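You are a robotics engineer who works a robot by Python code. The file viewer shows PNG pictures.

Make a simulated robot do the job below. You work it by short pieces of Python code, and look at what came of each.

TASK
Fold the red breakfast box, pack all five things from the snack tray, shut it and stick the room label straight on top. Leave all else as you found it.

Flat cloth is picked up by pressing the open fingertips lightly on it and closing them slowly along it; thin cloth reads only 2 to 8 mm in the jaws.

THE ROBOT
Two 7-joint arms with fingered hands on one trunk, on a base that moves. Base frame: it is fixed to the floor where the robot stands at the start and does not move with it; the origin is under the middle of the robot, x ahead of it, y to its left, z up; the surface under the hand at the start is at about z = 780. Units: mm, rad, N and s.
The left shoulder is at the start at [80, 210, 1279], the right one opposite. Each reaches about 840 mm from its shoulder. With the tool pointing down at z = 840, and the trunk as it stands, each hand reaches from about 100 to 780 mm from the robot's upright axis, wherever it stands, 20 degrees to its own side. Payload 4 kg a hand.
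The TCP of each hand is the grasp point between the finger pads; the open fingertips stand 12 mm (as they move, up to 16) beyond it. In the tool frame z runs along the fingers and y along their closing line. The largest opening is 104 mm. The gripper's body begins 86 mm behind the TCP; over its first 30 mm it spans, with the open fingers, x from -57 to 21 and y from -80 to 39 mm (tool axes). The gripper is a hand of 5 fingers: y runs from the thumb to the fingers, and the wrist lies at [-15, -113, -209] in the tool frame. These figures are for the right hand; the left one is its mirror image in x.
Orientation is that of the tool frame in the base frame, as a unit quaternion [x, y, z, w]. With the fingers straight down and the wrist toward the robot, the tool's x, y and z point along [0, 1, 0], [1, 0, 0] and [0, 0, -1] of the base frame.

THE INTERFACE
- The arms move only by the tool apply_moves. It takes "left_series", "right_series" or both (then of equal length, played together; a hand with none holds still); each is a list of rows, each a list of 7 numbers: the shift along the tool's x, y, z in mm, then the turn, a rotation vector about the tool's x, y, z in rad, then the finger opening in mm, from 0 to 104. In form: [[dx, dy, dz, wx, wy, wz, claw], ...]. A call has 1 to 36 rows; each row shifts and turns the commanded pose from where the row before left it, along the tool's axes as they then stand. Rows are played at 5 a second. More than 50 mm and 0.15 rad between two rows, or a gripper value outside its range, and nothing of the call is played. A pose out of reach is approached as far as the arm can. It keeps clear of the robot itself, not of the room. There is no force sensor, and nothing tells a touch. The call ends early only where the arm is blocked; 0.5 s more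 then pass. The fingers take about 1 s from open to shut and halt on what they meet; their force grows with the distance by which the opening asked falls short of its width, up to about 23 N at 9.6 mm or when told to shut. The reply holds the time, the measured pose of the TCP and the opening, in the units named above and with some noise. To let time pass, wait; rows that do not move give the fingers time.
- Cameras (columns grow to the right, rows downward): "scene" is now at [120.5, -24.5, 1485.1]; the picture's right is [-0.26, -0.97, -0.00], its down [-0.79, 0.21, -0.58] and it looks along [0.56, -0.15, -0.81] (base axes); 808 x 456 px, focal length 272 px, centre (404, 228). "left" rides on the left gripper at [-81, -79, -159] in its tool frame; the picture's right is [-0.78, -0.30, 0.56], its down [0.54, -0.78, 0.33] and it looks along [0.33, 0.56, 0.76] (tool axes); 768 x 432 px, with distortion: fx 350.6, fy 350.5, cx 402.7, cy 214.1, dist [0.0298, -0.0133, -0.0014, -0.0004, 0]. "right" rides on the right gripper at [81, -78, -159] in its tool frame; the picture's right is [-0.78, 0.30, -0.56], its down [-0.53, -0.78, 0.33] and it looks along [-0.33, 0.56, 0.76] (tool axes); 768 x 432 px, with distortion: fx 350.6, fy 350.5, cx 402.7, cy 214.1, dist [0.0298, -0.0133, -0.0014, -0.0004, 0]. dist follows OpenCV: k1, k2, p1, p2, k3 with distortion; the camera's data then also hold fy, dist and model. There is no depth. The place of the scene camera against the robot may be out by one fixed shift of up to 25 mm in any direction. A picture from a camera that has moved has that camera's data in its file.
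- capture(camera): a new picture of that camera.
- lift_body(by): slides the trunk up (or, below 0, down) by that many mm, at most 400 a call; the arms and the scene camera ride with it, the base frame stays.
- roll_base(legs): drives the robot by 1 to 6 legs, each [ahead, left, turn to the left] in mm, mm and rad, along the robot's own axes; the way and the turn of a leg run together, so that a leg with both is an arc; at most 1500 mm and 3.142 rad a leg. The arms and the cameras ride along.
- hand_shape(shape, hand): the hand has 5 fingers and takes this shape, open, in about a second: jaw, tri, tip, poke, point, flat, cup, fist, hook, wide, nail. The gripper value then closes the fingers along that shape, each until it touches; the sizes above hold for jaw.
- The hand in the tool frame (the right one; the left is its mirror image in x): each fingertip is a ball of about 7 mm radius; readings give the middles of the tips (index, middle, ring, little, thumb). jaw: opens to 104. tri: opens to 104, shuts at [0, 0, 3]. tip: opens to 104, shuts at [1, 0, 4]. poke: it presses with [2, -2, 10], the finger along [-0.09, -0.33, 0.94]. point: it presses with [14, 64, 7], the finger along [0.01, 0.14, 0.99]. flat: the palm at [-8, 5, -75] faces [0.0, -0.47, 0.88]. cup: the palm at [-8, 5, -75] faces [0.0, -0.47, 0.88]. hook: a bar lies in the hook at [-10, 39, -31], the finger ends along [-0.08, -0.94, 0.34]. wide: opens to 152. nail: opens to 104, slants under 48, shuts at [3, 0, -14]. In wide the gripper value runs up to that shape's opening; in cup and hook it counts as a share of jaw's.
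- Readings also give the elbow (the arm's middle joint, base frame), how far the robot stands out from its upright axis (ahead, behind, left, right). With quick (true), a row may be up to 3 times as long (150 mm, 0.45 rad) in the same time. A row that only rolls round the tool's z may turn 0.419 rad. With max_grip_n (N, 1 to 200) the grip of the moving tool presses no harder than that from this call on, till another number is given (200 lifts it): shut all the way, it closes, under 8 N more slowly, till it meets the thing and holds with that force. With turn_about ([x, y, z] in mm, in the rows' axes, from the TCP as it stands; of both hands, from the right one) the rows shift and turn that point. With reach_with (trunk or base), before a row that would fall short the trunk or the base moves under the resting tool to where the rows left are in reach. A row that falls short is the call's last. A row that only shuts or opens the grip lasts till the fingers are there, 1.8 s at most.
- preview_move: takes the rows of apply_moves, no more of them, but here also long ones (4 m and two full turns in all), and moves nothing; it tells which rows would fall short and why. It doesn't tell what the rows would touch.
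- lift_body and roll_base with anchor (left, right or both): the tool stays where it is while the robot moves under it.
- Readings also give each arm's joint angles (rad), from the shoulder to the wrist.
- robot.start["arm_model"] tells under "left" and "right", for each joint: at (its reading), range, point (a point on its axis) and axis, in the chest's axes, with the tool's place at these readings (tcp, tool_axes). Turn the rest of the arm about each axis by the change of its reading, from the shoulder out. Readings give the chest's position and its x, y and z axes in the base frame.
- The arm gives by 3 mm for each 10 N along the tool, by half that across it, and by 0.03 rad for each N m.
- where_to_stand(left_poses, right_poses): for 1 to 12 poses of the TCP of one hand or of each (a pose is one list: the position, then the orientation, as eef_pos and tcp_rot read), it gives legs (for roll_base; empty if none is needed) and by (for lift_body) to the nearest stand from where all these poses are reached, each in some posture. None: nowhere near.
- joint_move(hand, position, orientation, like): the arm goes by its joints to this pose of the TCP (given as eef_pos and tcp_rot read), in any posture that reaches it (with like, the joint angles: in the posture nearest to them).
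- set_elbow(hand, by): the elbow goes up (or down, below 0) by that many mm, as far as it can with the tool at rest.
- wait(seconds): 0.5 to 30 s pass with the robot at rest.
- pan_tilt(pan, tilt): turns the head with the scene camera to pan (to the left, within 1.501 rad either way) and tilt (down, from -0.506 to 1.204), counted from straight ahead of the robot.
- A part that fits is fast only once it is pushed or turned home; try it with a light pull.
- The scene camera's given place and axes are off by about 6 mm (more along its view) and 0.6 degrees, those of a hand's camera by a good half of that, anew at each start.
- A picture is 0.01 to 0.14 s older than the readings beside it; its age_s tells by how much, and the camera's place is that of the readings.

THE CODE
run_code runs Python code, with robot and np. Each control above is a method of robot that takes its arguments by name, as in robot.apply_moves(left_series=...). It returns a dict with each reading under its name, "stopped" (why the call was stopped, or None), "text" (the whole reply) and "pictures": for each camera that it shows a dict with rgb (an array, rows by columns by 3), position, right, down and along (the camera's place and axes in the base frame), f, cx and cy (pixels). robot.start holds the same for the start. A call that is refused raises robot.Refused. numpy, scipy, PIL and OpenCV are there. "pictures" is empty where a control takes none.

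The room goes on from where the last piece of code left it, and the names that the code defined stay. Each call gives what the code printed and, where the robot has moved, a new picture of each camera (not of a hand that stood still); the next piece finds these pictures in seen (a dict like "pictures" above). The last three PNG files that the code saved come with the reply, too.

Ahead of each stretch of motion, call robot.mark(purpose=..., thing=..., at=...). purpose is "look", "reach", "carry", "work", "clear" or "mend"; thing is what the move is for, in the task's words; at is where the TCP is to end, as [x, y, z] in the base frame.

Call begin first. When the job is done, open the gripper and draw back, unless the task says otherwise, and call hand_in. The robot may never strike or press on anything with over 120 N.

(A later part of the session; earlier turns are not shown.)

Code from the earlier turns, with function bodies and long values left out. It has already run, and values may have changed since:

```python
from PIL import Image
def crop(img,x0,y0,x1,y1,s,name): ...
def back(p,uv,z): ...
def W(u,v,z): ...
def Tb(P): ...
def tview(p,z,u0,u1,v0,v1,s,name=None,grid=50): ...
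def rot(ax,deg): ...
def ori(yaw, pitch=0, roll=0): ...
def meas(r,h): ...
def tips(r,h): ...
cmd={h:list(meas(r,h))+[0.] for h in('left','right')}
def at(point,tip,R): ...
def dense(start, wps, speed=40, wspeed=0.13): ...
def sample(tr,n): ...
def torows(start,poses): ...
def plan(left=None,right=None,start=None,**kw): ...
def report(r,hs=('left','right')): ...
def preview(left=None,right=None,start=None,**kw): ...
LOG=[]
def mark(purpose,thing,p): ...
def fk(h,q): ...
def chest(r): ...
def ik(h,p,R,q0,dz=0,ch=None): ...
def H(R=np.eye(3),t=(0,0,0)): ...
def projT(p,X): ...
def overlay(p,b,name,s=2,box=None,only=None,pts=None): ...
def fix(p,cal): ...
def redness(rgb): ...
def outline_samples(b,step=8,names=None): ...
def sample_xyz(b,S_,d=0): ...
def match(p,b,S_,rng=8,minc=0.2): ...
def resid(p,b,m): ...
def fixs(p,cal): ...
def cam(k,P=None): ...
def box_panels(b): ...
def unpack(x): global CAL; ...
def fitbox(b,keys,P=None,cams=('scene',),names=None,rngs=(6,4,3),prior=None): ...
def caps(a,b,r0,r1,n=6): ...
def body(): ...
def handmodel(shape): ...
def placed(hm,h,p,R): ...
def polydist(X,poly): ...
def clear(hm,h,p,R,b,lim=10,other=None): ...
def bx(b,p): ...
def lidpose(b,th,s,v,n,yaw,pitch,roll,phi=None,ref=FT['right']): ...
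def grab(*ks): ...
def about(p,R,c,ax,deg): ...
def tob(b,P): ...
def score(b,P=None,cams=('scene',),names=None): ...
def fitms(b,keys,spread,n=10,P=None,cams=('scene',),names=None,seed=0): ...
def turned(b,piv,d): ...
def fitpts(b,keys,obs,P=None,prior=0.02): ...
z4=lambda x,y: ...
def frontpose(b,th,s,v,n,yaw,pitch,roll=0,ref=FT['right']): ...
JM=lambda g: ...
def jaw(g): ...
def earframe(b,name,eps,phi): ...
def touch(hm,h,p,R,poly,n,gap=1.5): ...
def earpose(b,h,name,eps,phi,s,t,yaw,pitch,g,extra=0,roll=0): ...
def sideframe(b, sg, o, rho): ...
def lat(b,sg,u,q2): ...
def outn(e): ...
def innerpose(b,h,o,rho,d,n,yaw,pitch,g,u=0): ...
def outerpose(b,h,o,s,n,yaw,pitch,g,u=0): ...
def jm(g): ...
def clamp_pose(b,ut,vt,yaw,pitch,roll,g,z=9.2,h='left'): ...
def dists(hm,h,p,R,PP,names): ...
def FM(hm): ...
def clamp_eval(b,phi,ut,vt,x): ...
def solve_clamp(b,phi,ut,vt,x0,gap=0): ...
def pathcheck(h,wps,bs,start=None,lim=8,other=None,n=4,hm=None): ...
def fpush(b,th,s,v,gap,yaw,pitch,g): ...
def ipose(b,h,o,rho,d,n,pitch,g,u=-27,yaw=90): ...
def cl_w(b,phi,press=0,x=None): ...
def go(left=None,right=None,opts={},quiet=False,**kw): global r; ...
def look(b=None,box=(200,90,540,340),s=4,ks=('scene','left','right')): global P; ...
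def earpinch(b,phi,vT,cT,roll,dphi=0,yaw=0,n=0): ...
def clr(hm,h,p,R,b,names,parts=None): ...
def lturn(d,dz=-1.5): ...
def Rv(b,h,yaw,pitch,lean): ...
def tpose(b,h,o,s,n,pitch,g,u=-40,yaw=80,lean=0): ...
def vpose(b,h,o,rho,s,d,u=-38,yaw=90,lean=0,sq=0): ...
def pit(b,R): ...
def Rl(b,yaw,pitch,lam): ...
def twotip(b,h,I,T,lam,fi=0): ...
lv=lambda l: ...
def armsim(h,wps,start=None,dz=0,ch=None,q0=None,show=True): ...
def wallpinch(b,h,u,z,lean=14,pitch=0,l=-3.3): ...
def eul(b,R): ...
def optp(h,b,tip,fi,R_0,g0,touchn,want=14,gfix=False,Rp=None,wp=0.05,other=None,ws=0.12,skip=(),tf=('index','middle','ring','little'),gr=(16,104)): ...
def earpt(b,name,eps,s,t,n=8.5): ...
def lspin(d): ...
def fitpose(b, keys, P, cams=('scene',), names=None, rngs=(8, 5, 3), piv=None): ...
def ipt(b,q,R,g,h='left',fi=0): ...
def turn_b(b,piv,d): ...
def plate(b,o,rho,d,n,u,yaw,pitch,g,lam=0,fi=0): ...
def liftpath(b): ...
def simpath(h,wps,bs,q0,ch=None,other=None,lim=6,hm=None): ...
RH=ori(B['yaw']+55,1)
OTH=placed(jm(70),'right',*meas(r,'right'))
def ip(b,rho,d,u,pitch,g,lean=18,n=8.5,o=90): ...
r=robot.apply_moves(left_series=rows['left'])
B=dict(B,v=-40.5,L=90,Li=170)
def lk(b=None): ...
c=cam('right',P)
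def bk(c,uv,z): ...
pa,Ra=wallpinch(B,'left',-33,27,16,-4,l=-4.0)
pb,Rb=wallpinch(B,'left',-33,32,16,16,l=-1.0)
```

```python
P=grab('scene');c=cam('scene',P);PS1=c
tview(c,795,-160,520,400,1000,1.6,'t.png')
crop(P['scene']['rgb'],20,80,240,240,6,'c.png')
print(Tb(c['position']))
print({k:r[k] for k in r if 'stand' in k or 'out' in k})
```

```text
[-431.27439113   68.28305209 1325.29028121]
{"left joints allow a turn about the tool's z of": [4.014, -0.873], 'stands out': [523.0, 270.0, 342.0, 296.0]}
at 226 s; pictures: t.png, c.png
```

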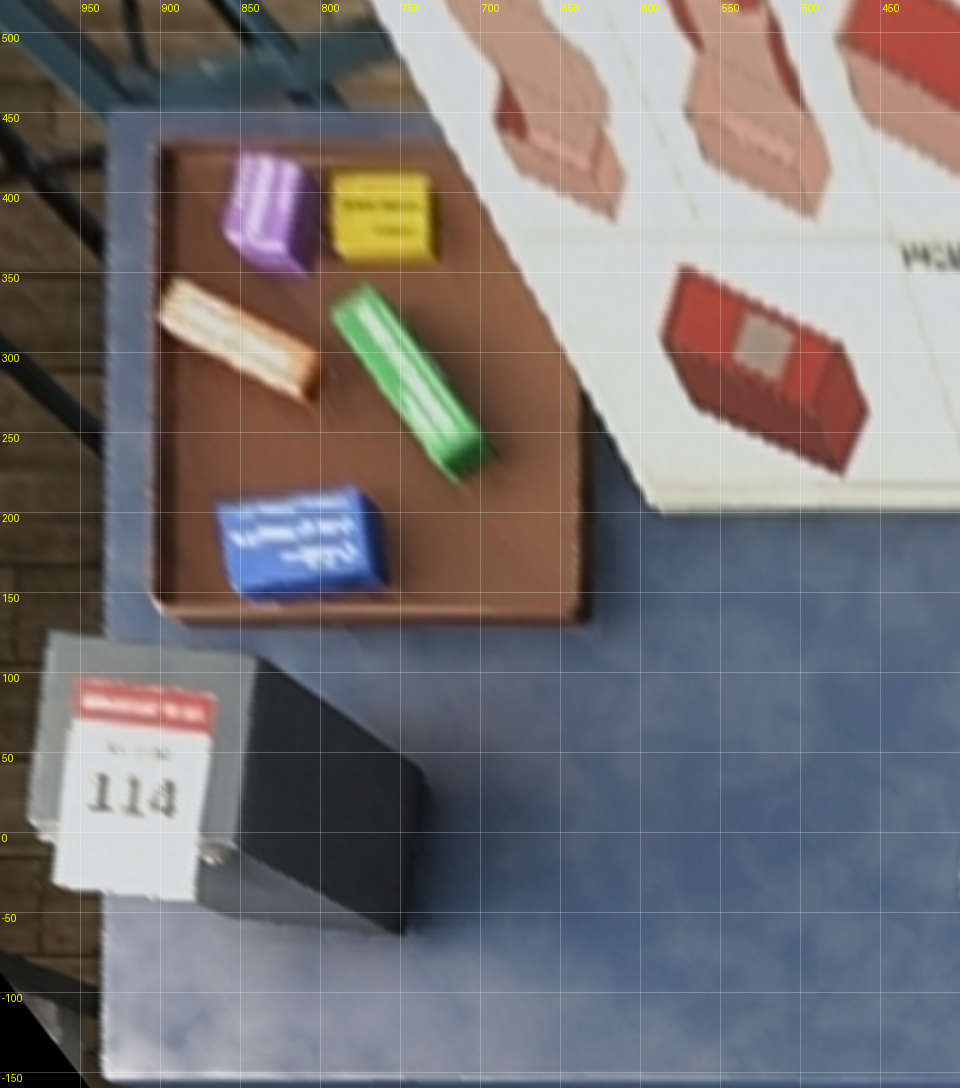

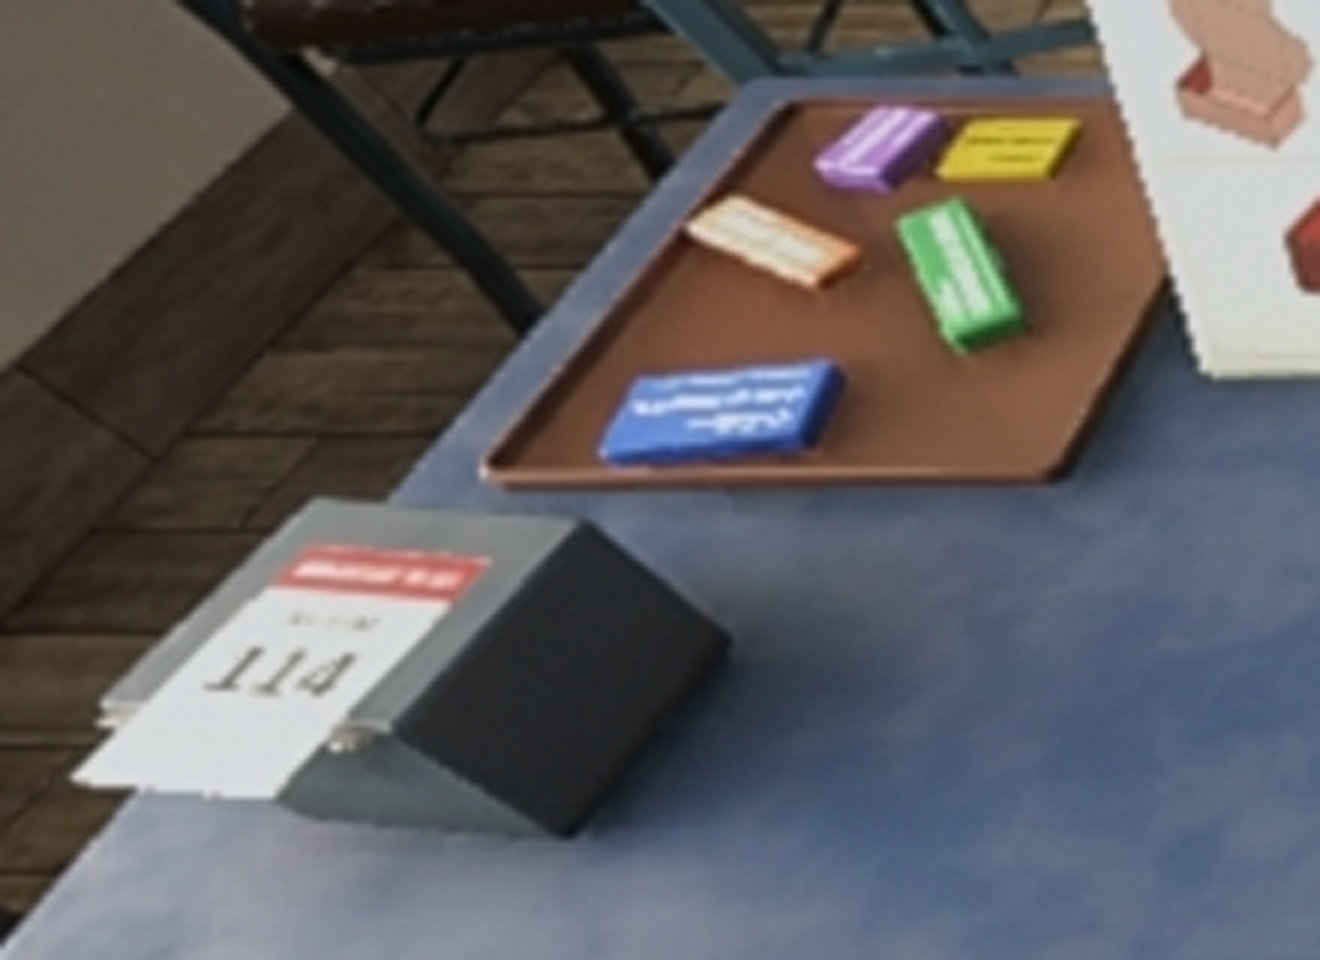

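```python
d=np.array([70.,0,0])
B=dict(B,u=B['u']+70,Li=180)
pc,Rc=wallpinch(B,'left',-33,29,16,13,l=-2.0)
mark('carry','red breakfast box',pc)
pr=cmd['right'][0]+d
go(left=[(cmd['left'][0]+[0,0,-2],cmd['left'][1],0,10,1),(pc,Rc,0,16,5),(pc,Rc,0,16,1)],right=[(cmd['right'][0]+[0,0,6.5],RH,70,10,1),(pr+[0,0,6.5],RH,70,16,5),(pr+[0,0,1],RH,70,16,1)])
lk()
```

```text
rows 7
t 227.7 stopped None
left tcp [-74.5  79.9 811.1] err [-0.3 -0.2  0.8] roterr [ 0.1 -0.  -0.1] gap 9.9 q [0.588, 0.574, -0.981, 1.609, 1.127, -1.25, -1.141] elbow [-357.  375.  871.]
   tips [[-78.2, 70.2, 808.5], [-62.6, 70.3, 813.5], [-48.8, 70.8, 821.4], [-37.2, 73.2, 837.0], [-73.7, 88.5, 807.6]]
   tool [[-4.7, 8.9, 3.4], [11.6, 9.8, 3.1], [27.1, 10.9, -0.5], [42.6, 11.9, -12.4], [0.3, -9.2, 1.7]]
right tcp [-35.  -75.3 793.8] err [1.1 0.4 6.5] roterr [ 0.1 -0.3 -0.2] gap 67.4 q [0.012, 0.522, 0.115, 1.484, 0.543, -1.676, -0.997] elbow [-344. -144.  860.]
   tips [[-18.1, -36.3, 791.0], [-4.1, -46.6, 791.1], [11.8, -53.4, 793.9], [23.7, -61.1, 807.3], [-59.2, -112.3, 791.0]]
   tool [[6.2, 42.0, 3.7], [-11.1, 40.6, 3.6], [-28.2, 43.2, 0.9], [-42.4, 43.2, -12.5], [1.1, -44.3, 1.8]]
[[-37.5, 113.2, 27.2], [-22.0, 112.3, 32.2], [-8.1, 112.0, 40.1], [3.5, 113.7, 55.7], [-32.0, 131.2, 26.3]]
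at 228 s; pictures: scene, right, left, l.png, r.png
```

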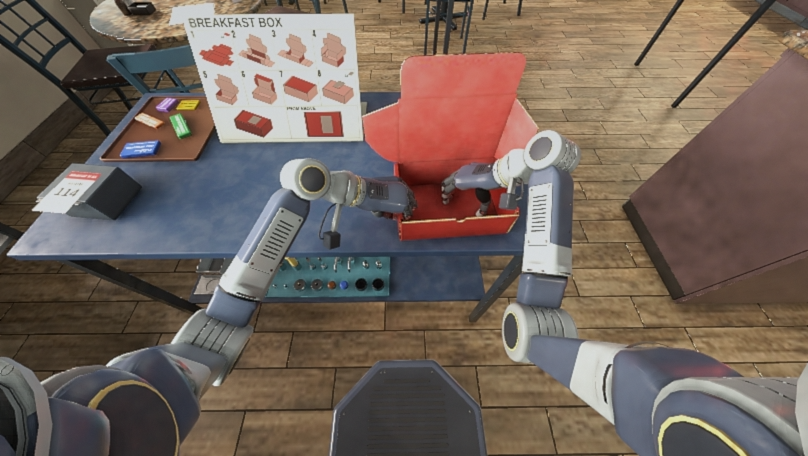

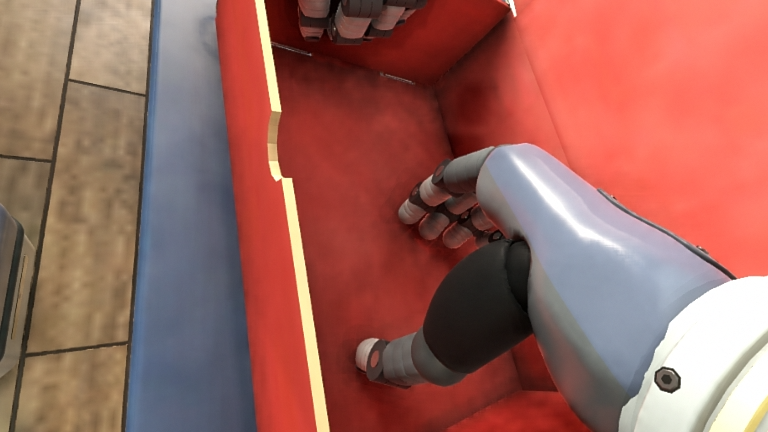

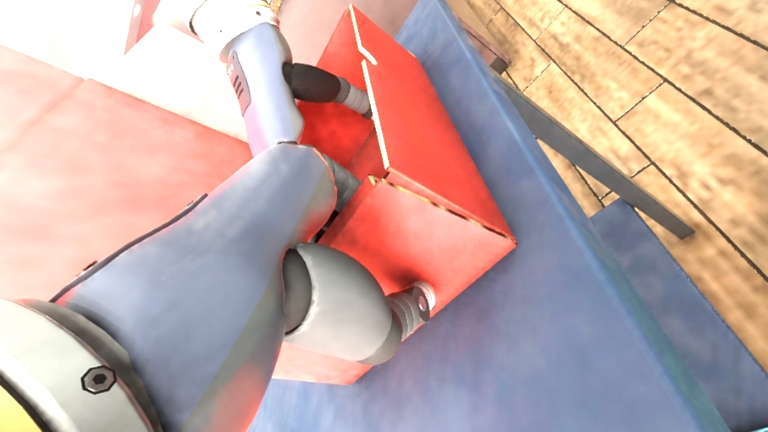

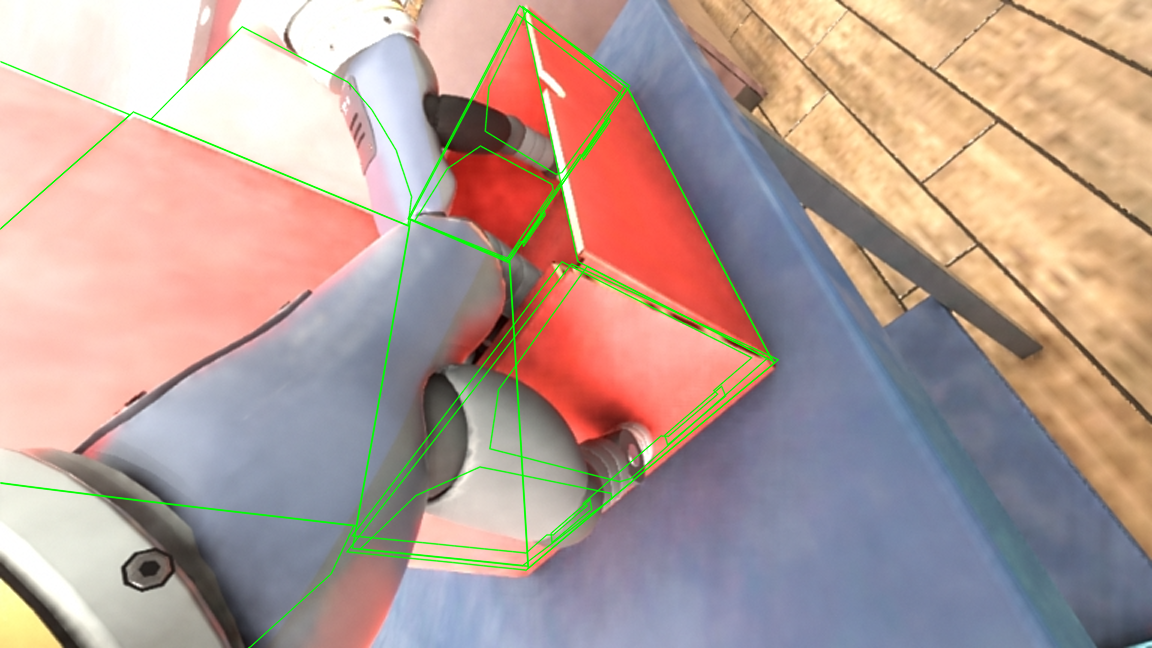

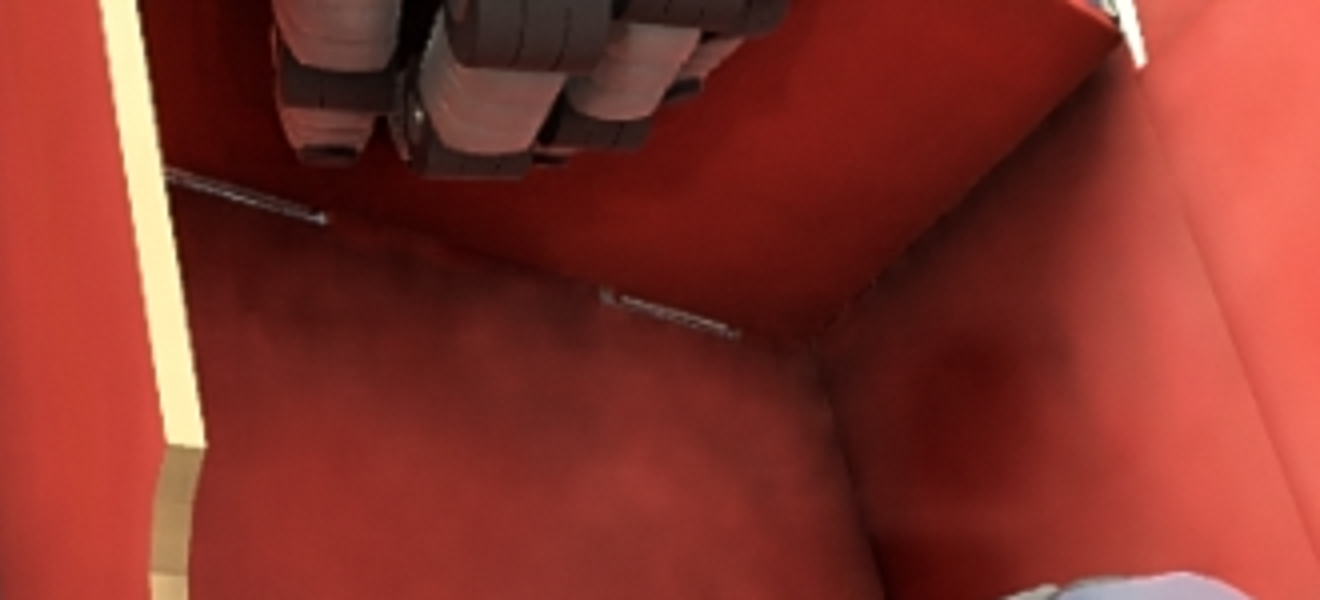

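```python
for ln in (20,26,33):
  for z in (21,):
    p,R=wallpinch(B,'left',-33,z,ln,6,l=-2.5);hm=jm(10);S_=placed(hm,'left',p,R);L_=np.array([tob(B,s[:3]) for s in S_])
    dd=np.sqrt(np.maximum(np.maximum(-7-(L_[:,1]-124.8),(L_[:,1]-124.8)-2),0)**2+np.maximum(L_[:,2]-85,0)**2)-S_[:,3]
    idx=[i for i in np.argsort(dd) if L_[i,2]>80][:4]
    print(ln,z,[(hm[0][i],L_[i].round().tolist(),round(S_[i,3]),round(dd[i])) for i in idx])
for x in LOG[-20:-11]:
    p,R=meas(x,'right');print(x['time_s'],p.round(),eul(B,R),x['right_finger_gap'])
```

```text
20 21 [('palm', [-68.0, 115.0, 90.0], 13, -7), ('palm', [-68.0, 130.0, 96.0], 15, -3), ('palm', [-50.0, 112.0, 97.0], 13, 0), ('palm', [-52.0, 128.0, 102.0], 15, 3)]
26 21 [('palm', [-75.0, 115.0, 86.0], 13, -10), ('palm', [-76.0, 130.0, 92.0], 15, -7), ('palm', [-58.0, 112.0, 95.0], 13, -2), ('palm', [-60.0, 128.0, 100.0], 15, 0)]
33 21 [('palm', [-85.0, 130.0, 86.0], 15, -12), ('palm', [-82.0, 115.0, 81.0], 13, -10), ('palm', [-67.0, 112.0, 91.0], 13, -5), ('palm', [-70.0, 128.0, 96.0], 15, -4)]
169.6 [-118. -164.  802.] [84. 11. -6.] 16.3
170.7 [-118. -163.  795.] [84. 13. -7.] 13.9
171.6 [-115. -163.  792.] [ 85.  12. -13.] 15.4
173.6 [-110. -164.  802.] [ 85.   6. -32.] 13.4
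177.7 [-109. -165.  801.] [ 85.   5. -33.] 10.2
184.0 [-108. -163.  802.] [ 85.   2. -32.] 10.7
187.1 [-111. -163.  803.] [ 93.   2. -32.] 10.6
189.8 [-104.  -75.  825.] [54.  1.  0.] 70.3
201.2 [-105.  -76.  794.] [55.  1. -0.] 71.3
at 228 s; pictures: none, as the robot has not moved
```

```python
ks=set()
for x in LOG: ks|=set(x.keys())
print(ks)
for x in LOG[-18:]:
    L_=[l for l in x['text'].split('\n') if not any(l.startswith(k) for k in('left_','right_','time_s','chest','robot x','stands','head'))]
    print(x['time_s'],[l[:150] for l in L_][:6])
```

```text
{'right_joint angles', 'time_s', 'right_eef_pos', 'right_shape', 'pictures', 'stopped', 'left_elbow', 'left_shape', 'right_elbow', 'head pan, tilt', 'left_tcp_rot', 'right_finger_gap', 'left_finger_gap', 'chest axes', 'right_fingertips', 'left_fingertips', "left joints allow a turn about the tool's z of", 'robot x, y, heading', 'chest position', 'text', 'trunk travel left (down, up)', 'left_joint angles', 'stands out', "right joints allow a turn about the tool's z of", 'left_eef_pos', 'right_tcp_rot'}
171.6 ["right joints allow a turn about the tool's z of: [2.269, -4.014]", 'trunk travel left (down, up): [-604.0, 236.0]']
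173.6 ["right joints allow a turn about the tool's z of: [1.047, -4.189]", 'trunk travel left (down, up): [-604.0, 236.0]']
177.7 ["left joints allow a turn about the tool's z of: [5.236, -1.745]", "right joints allow a turn about the tool's z of: [1.047, -2.618]", 'trunk travel left (down, up): [-604.0, 236.0]']
184.0 ["left joints allow a turn about the tool's z of: [1.222, 0.0]", "right joints allow a turn about the tool's z of: [1.047, -4.014]", 'trunk travel left (down, up): [-604.0, 236.0]']
187.1 ["left joints allow a turn about the tool's z of: [2.094, 0.0]", "right joints allow a turn about the tool's z of: [1.222, -2.269]", 'trunk travel left (down, up): [-604.0, 236.0]']
189.8 ["right joints allow a turn about the tool's z of: [3.142, -2.793]", 'trunk travel left (down, up): [-604.0, 236.0]']
201.2 ["left joints allow a turn about the tool's z of: [0.524, -0.349]", "right joints allow a turn about the tool's z of: [4.363, -2.793]", 'trunk travel left (down, up): [-503.0, 337.0]']
204.2 ["left joints allow a turn about the tool's z of: [1.745, 0.0]", 'trunk travel left (down, up): [-503.0, 337.0]']
205.5 ["left joints allow a turn about the tool's z of: [2.443, 0.0]", 'trunk travel left (down, up): [-503.0, 337.0]']
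208.7 ["left joints allow a turn about the tool's z of: [2.793, -1.047]", 'trunk travel left (down, up): [-503.0, 337.0]']
210.9 ["left joints allow a turn about the tool's z of: [3.491, -1.745]", 'trunk travel left (down, up): [-503.0, 337.0]']
216.4 ["left joints allow a turn about the tool's z of: [3.316, -1.396]", 'trunk travel left (down, up): [-503.0, 337.0]']
218.9 ["left joints allow a turn about the tool's z of: [3.316, -1.222]", 'trunk travel left (down, up): [-503.0, 337.0]']
220.9 ["left joints allow a turn about the tool's z of: [4.189, -0.873]", 'trunk travel left (down, up): [-503.0, 337.0]']
223.5 ["left joints allow a turn about the tool's z of: [3.142, -2.094]", 'trunk travel left (down, up): [-503.0, 337.0]']
224.2 ["left joints allow a turn about the tool's z of: [3.142, -2.094]", 'trunk travel left (down, up): [-503.0, 337.0]']
226.0 ["left joints allow a turn about the tool's z of: [4.014, -0.873]", 'trunk travel left (down, up): [-503.0, 337.0]']
227.7 ["left joints allow a turn about the tool's z of: [2.793, -2.793]", "right joints allow a turn about the tool's z of: [4.014, -2.443]", 'trunk travel left (down, up): [-503.0, 337.0]']
at 228 s; pictures: none, as the robot has not moved
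```

```python
pd,Rd=wallpinch(B,'left',-12,24,31,6,l=-2.5)
pe,Re=wallpinch(B,'left',-12,7,32,6,l=-2.5)
mark('work','left inner wall of the box',pe)
go(left=[(pd,Rd,0,8,4)],opts=dict(max_grip_n=6))
go(left=[(pe,Re,0,5),(pe,Re,0,5,1)],opts=dict(max_grip_n=14))
lk();report(r,['right'])
```

```text
rows 4
t 229.0 stopped None
left tcp [-53.   79.7 807.8] err [ 0.2 -1.2  2.5] roterr [-0.2 -0.3  0.1] gap 10.0 q [0.604, 0.494, -1.056, 1.716, 0.826, -1.11, -1.169] elbow [-376.  367.  862.]
   tips [[-55.3, 69.0, 803.4], [-42.3, 70.2, 813.5], [-30.1, 70.4, 823.3], [-22.7, 71.2, 840.9], [-51.6, 91.1, 804.6]]
   tool [[-4.8, 10.2, 3.4], [11.6, 10.1, 1.5], [27.1, 10.9, -0.5], [42.6, 11.7, -11.7], [0.1, -11.6, 2.6]]
rows 5
t 230.1 stopped None
left tcp [-55.2  80.3 805.1] err [-2.  -0.6 16.8] roterr [-1.1 -0.4  0.7] gap 9.8 q [0.621, 0.461, -1.061, 1.714, 0.815, -1.079, -1.201] elbow [-388.  362.  856.]
   tips [[-57.8, 72.8, 801.1], [-44.0, 70.8, 809.6], [-31.6, 70.5, 819.8], [-25.3, 72.0, 839.6], [-53.1, 89.9, 803.1]]
   tool [[-4.8, 7.0, 2.6], [11.2, 10.1, 3.0], [27.1, 11.7, 1.2], [43.1, 12.4, -12.1], [1.4, -9.7, 2.0]]
[[-17.0, 114.5, 19.8], [-3.4, 111.7, 28.3], [9.0, 110.6, 38.5], [15.4, 111.8, 58.3], [-11.3, 131.3, 21.8]]
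t 230.1 stopped None
right tcp [-34.9 -74.2 795.7] err [1.1 1.5 8.4] roterr [-0.  -0.4 -0.2] gap 67.5 q [0.012, 0.525, 0.113, 1.475, 0.539, -1.669, -0.998] elbow [-345. -145.  860.]
   tips [[-18.0, -35.2, 792.8], [-3.9, -43.5, 792.9], [11.8, -52.4, 795.8], [23.7, -60.0, 809.3], [-56.2, -110.3, 793.0]]
   tool [[6.2, 42.0, 3.7], [-10.2, 42.4, 3.7], [-28.2, 43.2, 0.9], [-42.4, 43.2, -12.5], [-0.9, -41.9, 1.8]]
at 230 s; pictures: scene, left, l.png, r.png
```

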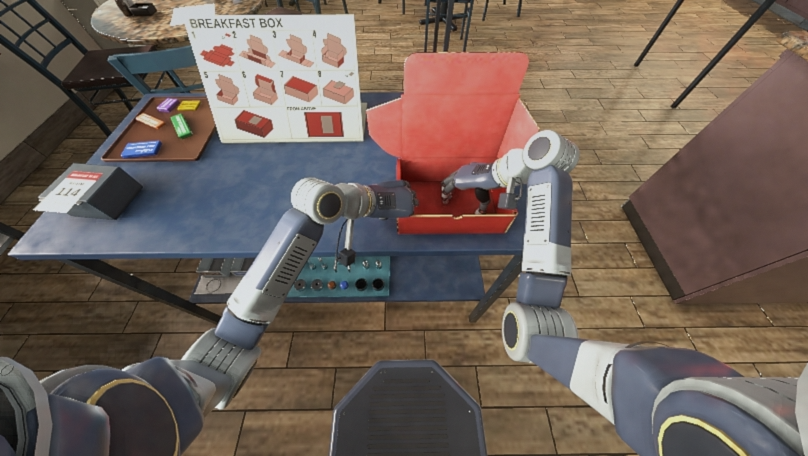

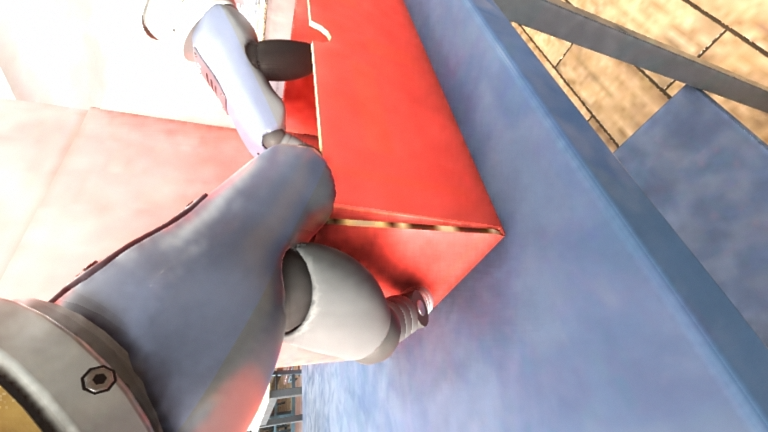

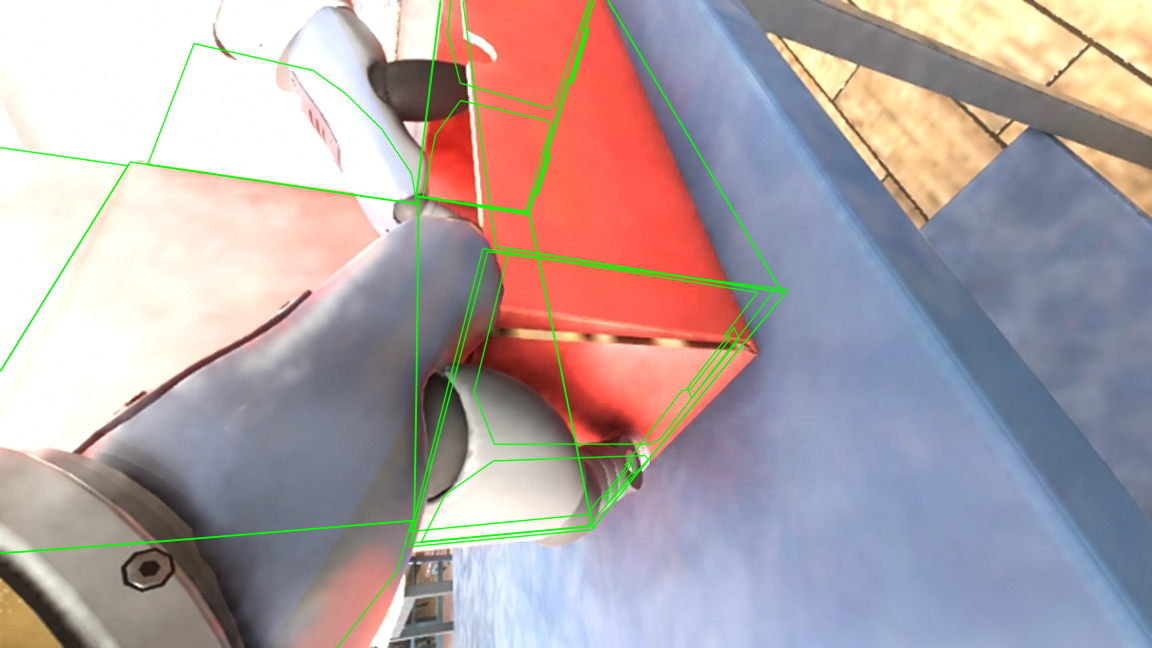

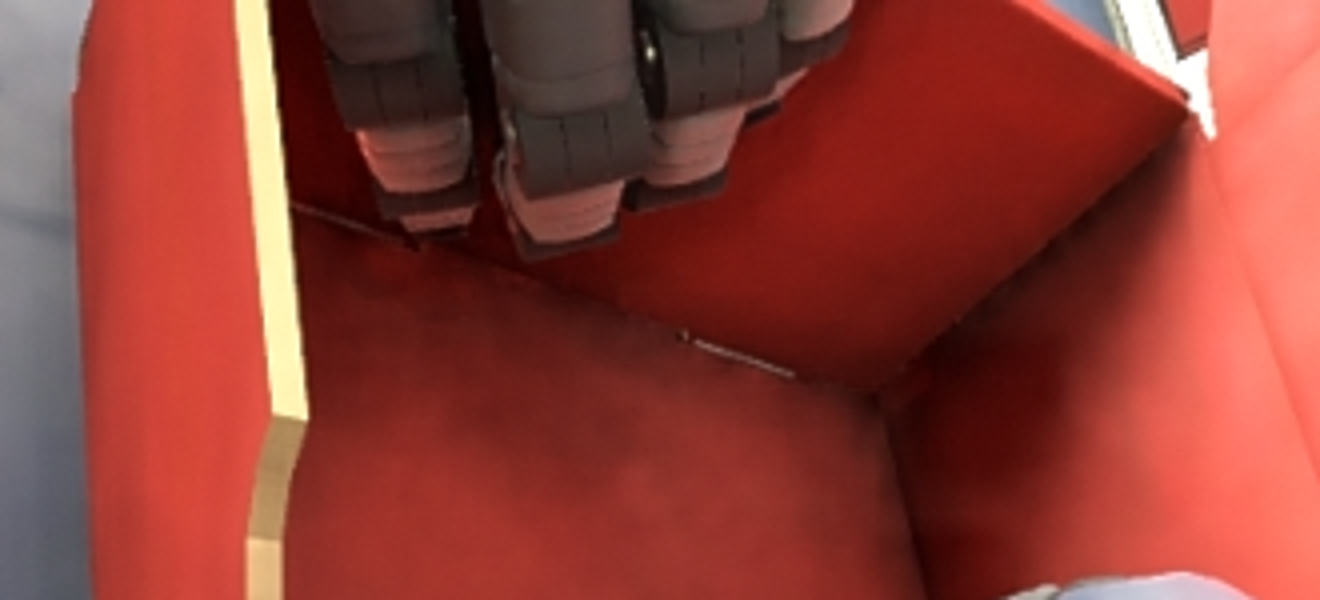

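```python
Bq=dict(B,u=-28,yaw=-1.5)
Bq=fitbox(Bq,['u','v','yaw','pitch','roll','z'],P,('scene','left','right'),rngs=(8,5,3))
overlay(cam('scene',P),Bq,'s.png',4,box=(340,40,580,260));overlay(cam('left',P),Bq,'l.png',1.5)
Image.fromarray(P['right']['rgb']).crop((290,35,450,115)).resize((1440,720),Image.BICUBIC).save('r.png')
print([tob(Bq,t).round(1).tolist() for t in tips(r,'left')])
```

```text
{'u': -22.0, 'v': -40.5, 'yaw': -0.3, 'pitch': -0.7, 'roll': 0.0, 'z': 778.9} [(376, np.float64(0.96)), (172, np.float64(0.73)), (83, np.float64(0.4))]
[[-36.4, 113.1, 22.2], [-22.6, 111.2, 30.7], [-10.2, 110.9, 40.9], [-3.8, 112.5, 60.7], [-31.8, 130.2, 24.2]]
at 230 s; pictures: s.png, l.png, r.png
```

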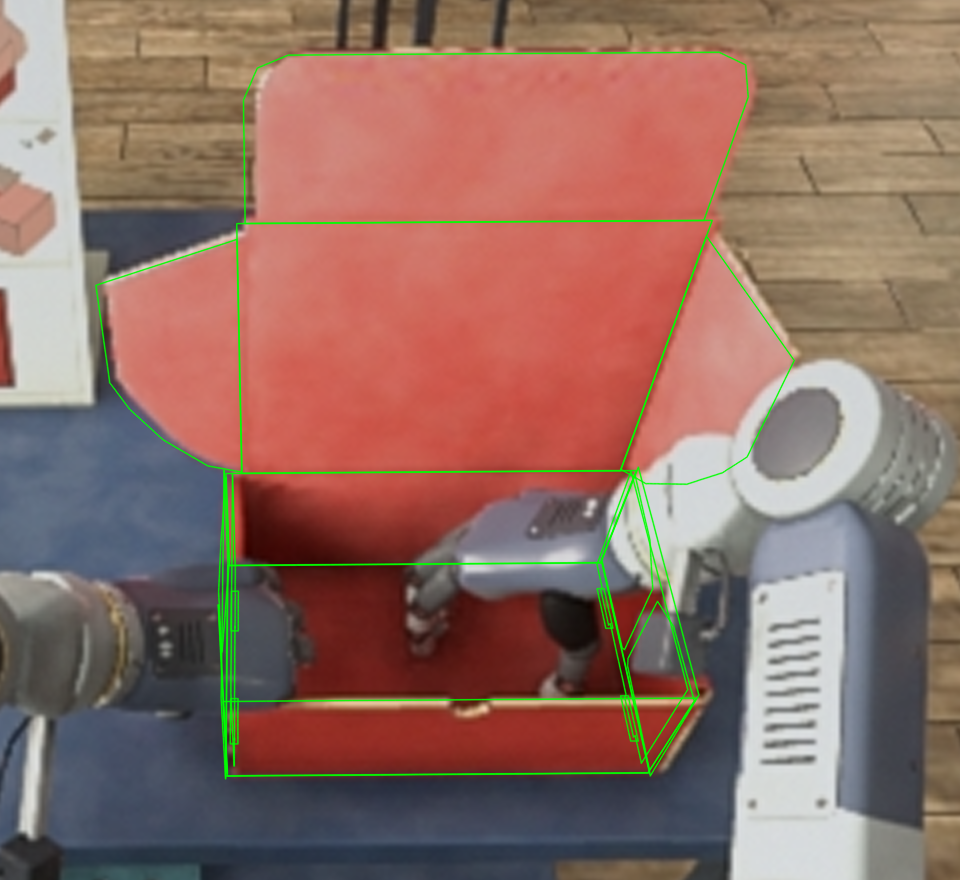

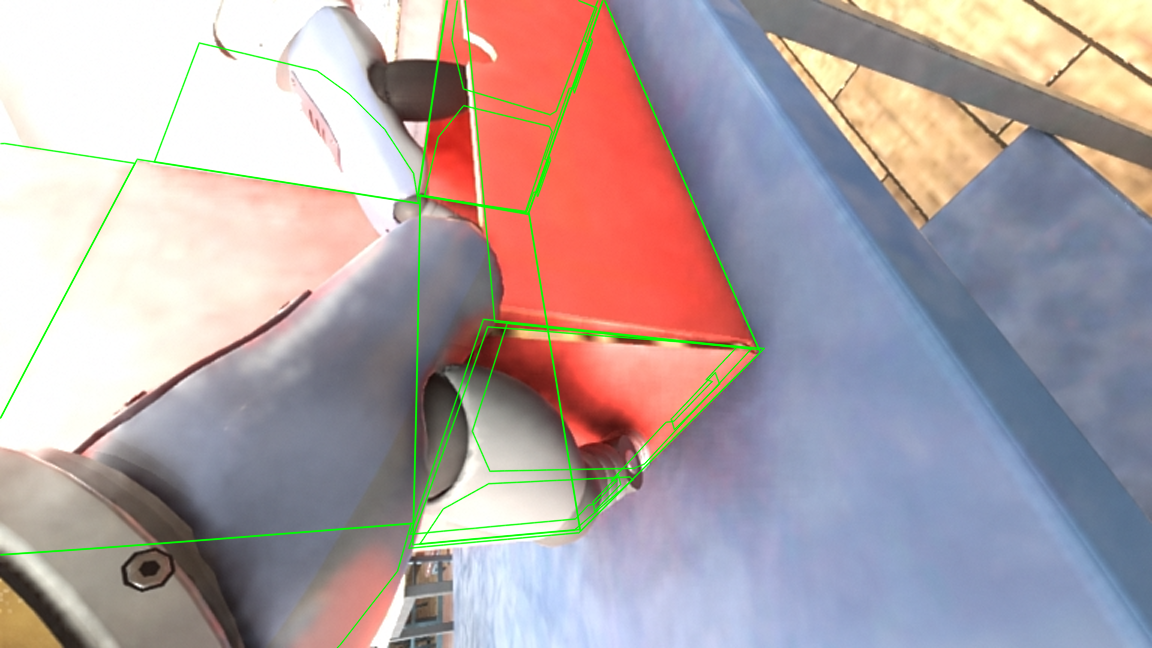

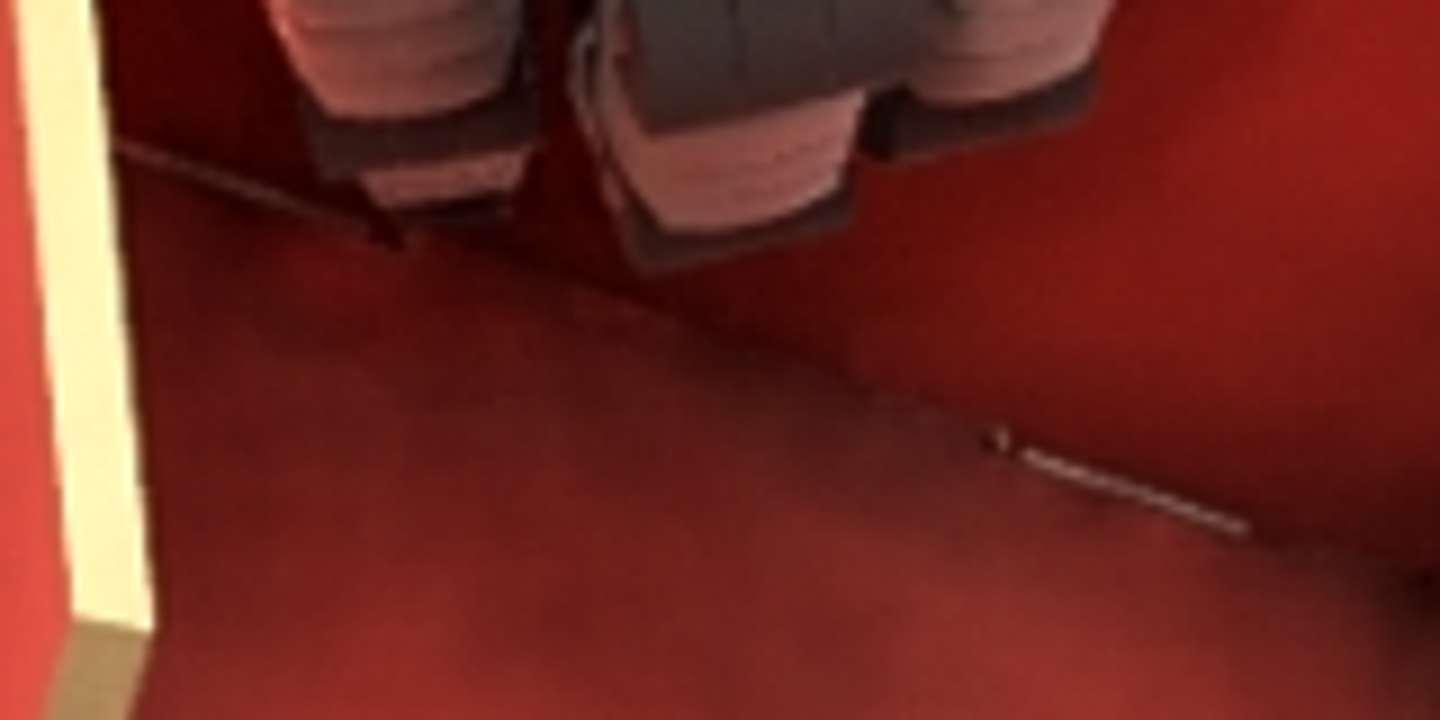

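```python
B=dict(B,u=-22,v=-41,yaw=-0.3)
pf,Rf=wallpinch(B,'left',-32,28,31,6,l=-0.5)
pg,Rg=wallpinch(B,'left',5,28,31,6,l=-0.5)
ph,Rh=wallpinch(B,'left',5,28,31,6,l=-2.8)
print(clear(jm(10),'left',ph,Rh,B,12,placed(jm(70),'right',*meas(r,'right'))))
mark('mend','left inner wall of the box',ph)
go(left=[(pf,Rf,16,10,2),(pg,Rg,16,12,3),(ph,Rh,0,10,2)],opts=dict(max_grip_n=200))
def lk2():
    look(B,box=(340,40,580,260),s=4,ks=('left',))
    Image.fromarray(P['right']['rgb']).crop((270,20,450,120)).resize((1440,800),Image.BICUBIC).save('r.png')
    print([tob(B,t).round(1).tolist() for t in tips(r,'left')])
lk2();report(r,['right'])
```

```text
['palm/FL 2', 'thumb/BL -2', 'palm/L -3', 'palm/Li -6']
rows 8
t 232.7 stopped None
left tcp [-16.4  80.6 810.5] err [-0.1 -0.3  1.2] roterr [ 0.3 -0.2  0. ] gap 8.3 q [0.515, 0.635, -0.993, 1.546, 0.983, -1.093, -1.272] elbow [-338.  373.  879.]
   tips [[-20.6, 71.4, 805.2], [-5.9, 70.2, 814.6], [6.3, 70.3, 824.9], [14.4, 71.1, 844.5], [-15.2, 89.7, 808.8]]
   tool [[-6.3, 9.0, 3.3], [11.2, 10.1, 3.0], [27.0, 10.1, 0.5], [44.0, 10.5, -12.1], [0.1, -9.2, 1.1]]
[[0.8, 112.4, 23.9], [15.5, 111.3, 33.3], [27.7, 111.5, 43.6], [35.8, 112.3, 63.2], [6.1, 130.7, 27.5]]
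t 232.7 stopped None
right tcp [-33.6 -74.6 794.3] err [2.4 1.1 7. ] roterr [-0.1 -0.4 -0.2] gap 67.3 q [0.012, 0.525, 0.115, 1.48, 0.541, -1.672, -0.997] elbow [-345. -145.  860.]
   tips [[-16.7, -35.6, 791.3], [-2.6, -43.9, 791.5], [13.1, -52.7, 794.4], [25.0, -60.4, 807.9], [-54.9, -110.7, 791.7]]
   tool [[6.2, 42.0, 3.7], [-10.2, 42.4, 3.7], [-28.2, 43.2, 0.9], [-42.4, 43.2, -12.5], [-0.9, -41.9, 1.8]]
at 233 s; pictures: scene, left, l.png, r.png
```

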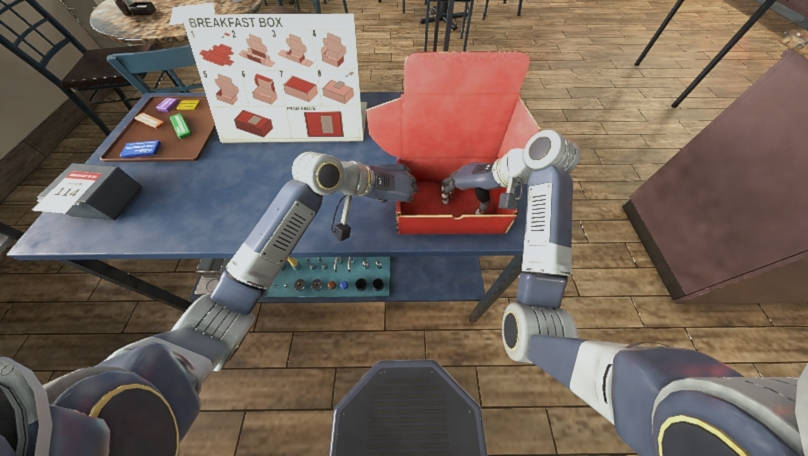

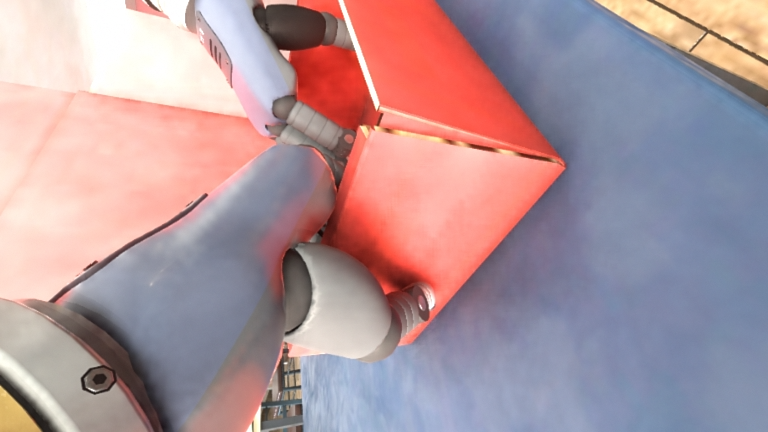

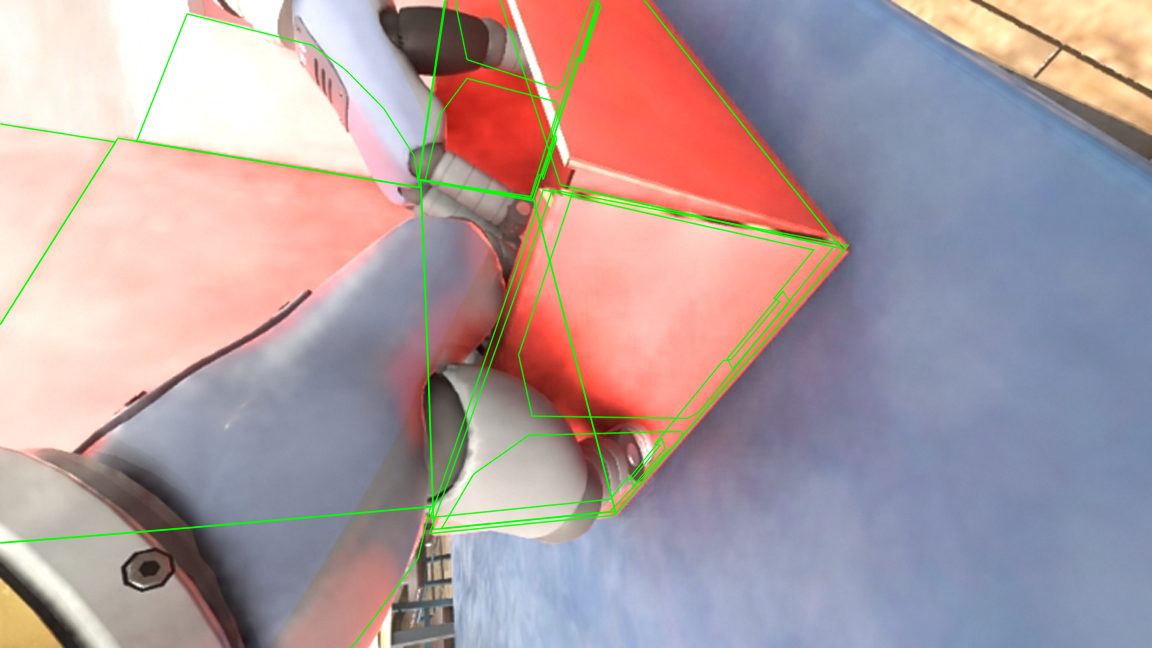

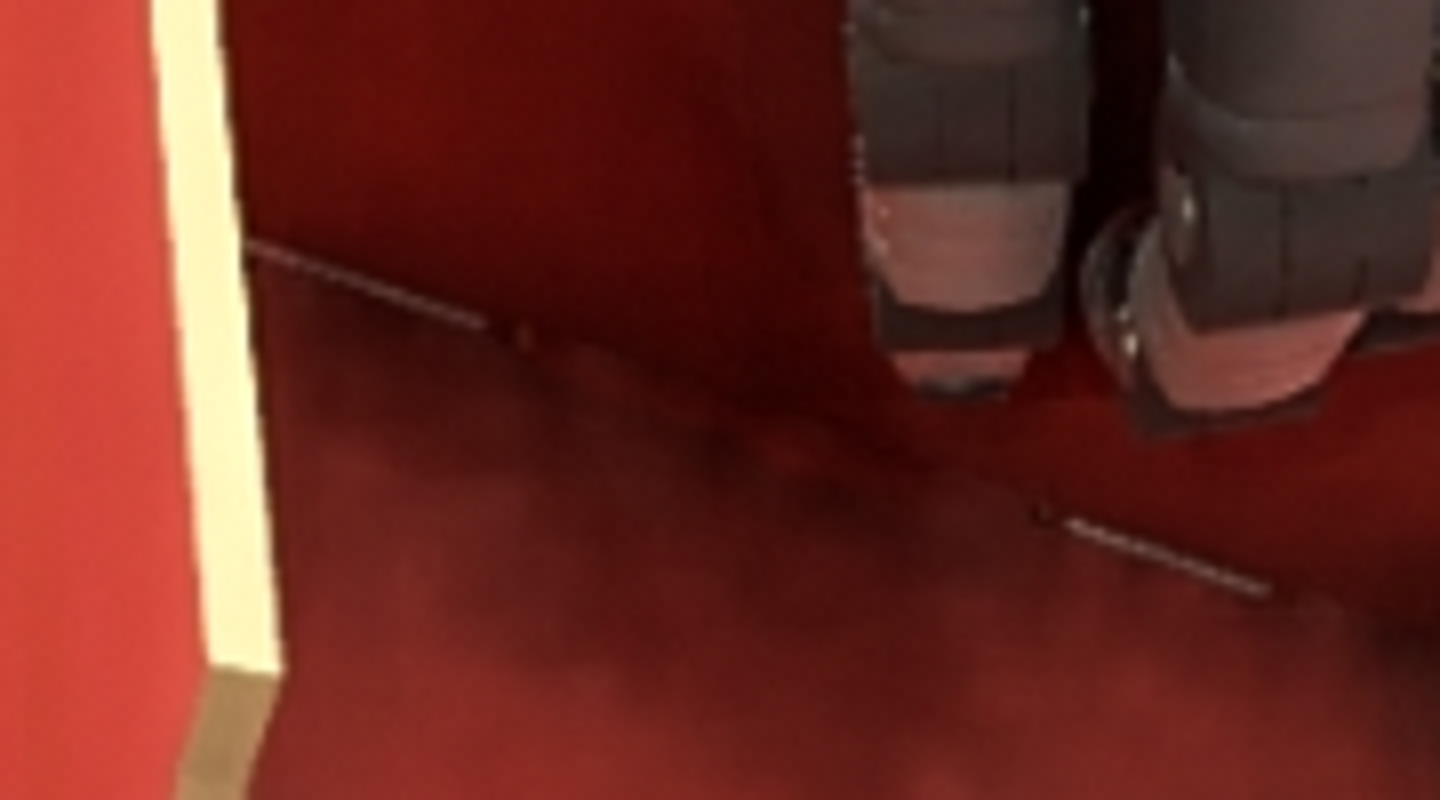

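```python
pi_,Ri_=wallpinch(B,'left',5,8,31,6,l=-2.8)
mark('work','left inner wall of the box',pi_)
go(left=[(pi_,Ri_,0,5),(pi_,Ri_,0,5,1)])
lk2();report(r,['right'])
```

```text
rows 5
t 233.8 stopped None
left tcp [-16.9  80.  807. ] err [-0.6 -1.  17.7] roterr [-0.6 -1.4  0. ] gap 9.5 q [0.524, 0.611, -0.993, 1.538, 0.984, -1.065, -1.307] elbow [-343.  374.  878.]
   tips [[-21.1, 70.7, 801.7], [-6.1, 69.9, 811.7], [5.9, 69.3, 822.6], [13.1, 69.0, 841.8], [-13.6, 88.9, 806.6]]
   tool [[-6.3, 9.0, 3.3], [11.7, 9.8, 3.0], [27.6, 10.8, 0.3], [44.0, 12.5, -11.9], [2.6, -9.1, 1.1]]
[[0.4, 111.7, 20.4], [15.4, 111.0, 30.4], [27.3, 110.4, 41.3], [34.5, 110.2, 60.5], [7.7, 130.0, 25.3]]
t 233.8 stopped None
right tcp [-35.7 -74.  794.7] err [0.4 1.7 7.4] roterr [-0.  -0.4 -0.1] gap 67.5 q [0.012, 0.525, 0.113, 1.473, 0.539, -1.667, -1.0] elbow [-345. -145.  860.]
   tips [[-18.8, -34.9, 791.8], [-4.7, -43.2, 791.9], [11.0, -52.0, 794.8], [22.9, -59.7, 808.3], [-56.3, -110.2, 792.0]]
   tool [[6.2, 42.0, 3.7], [-10.2, 42.4, 3.7], [-28.2, 43.2, 0.9], [-42.4, 43.2, -12.5], [-1.5, -41.7, 1.9]]
at 234 s; pictures: scene, left, l.png, r.png
```

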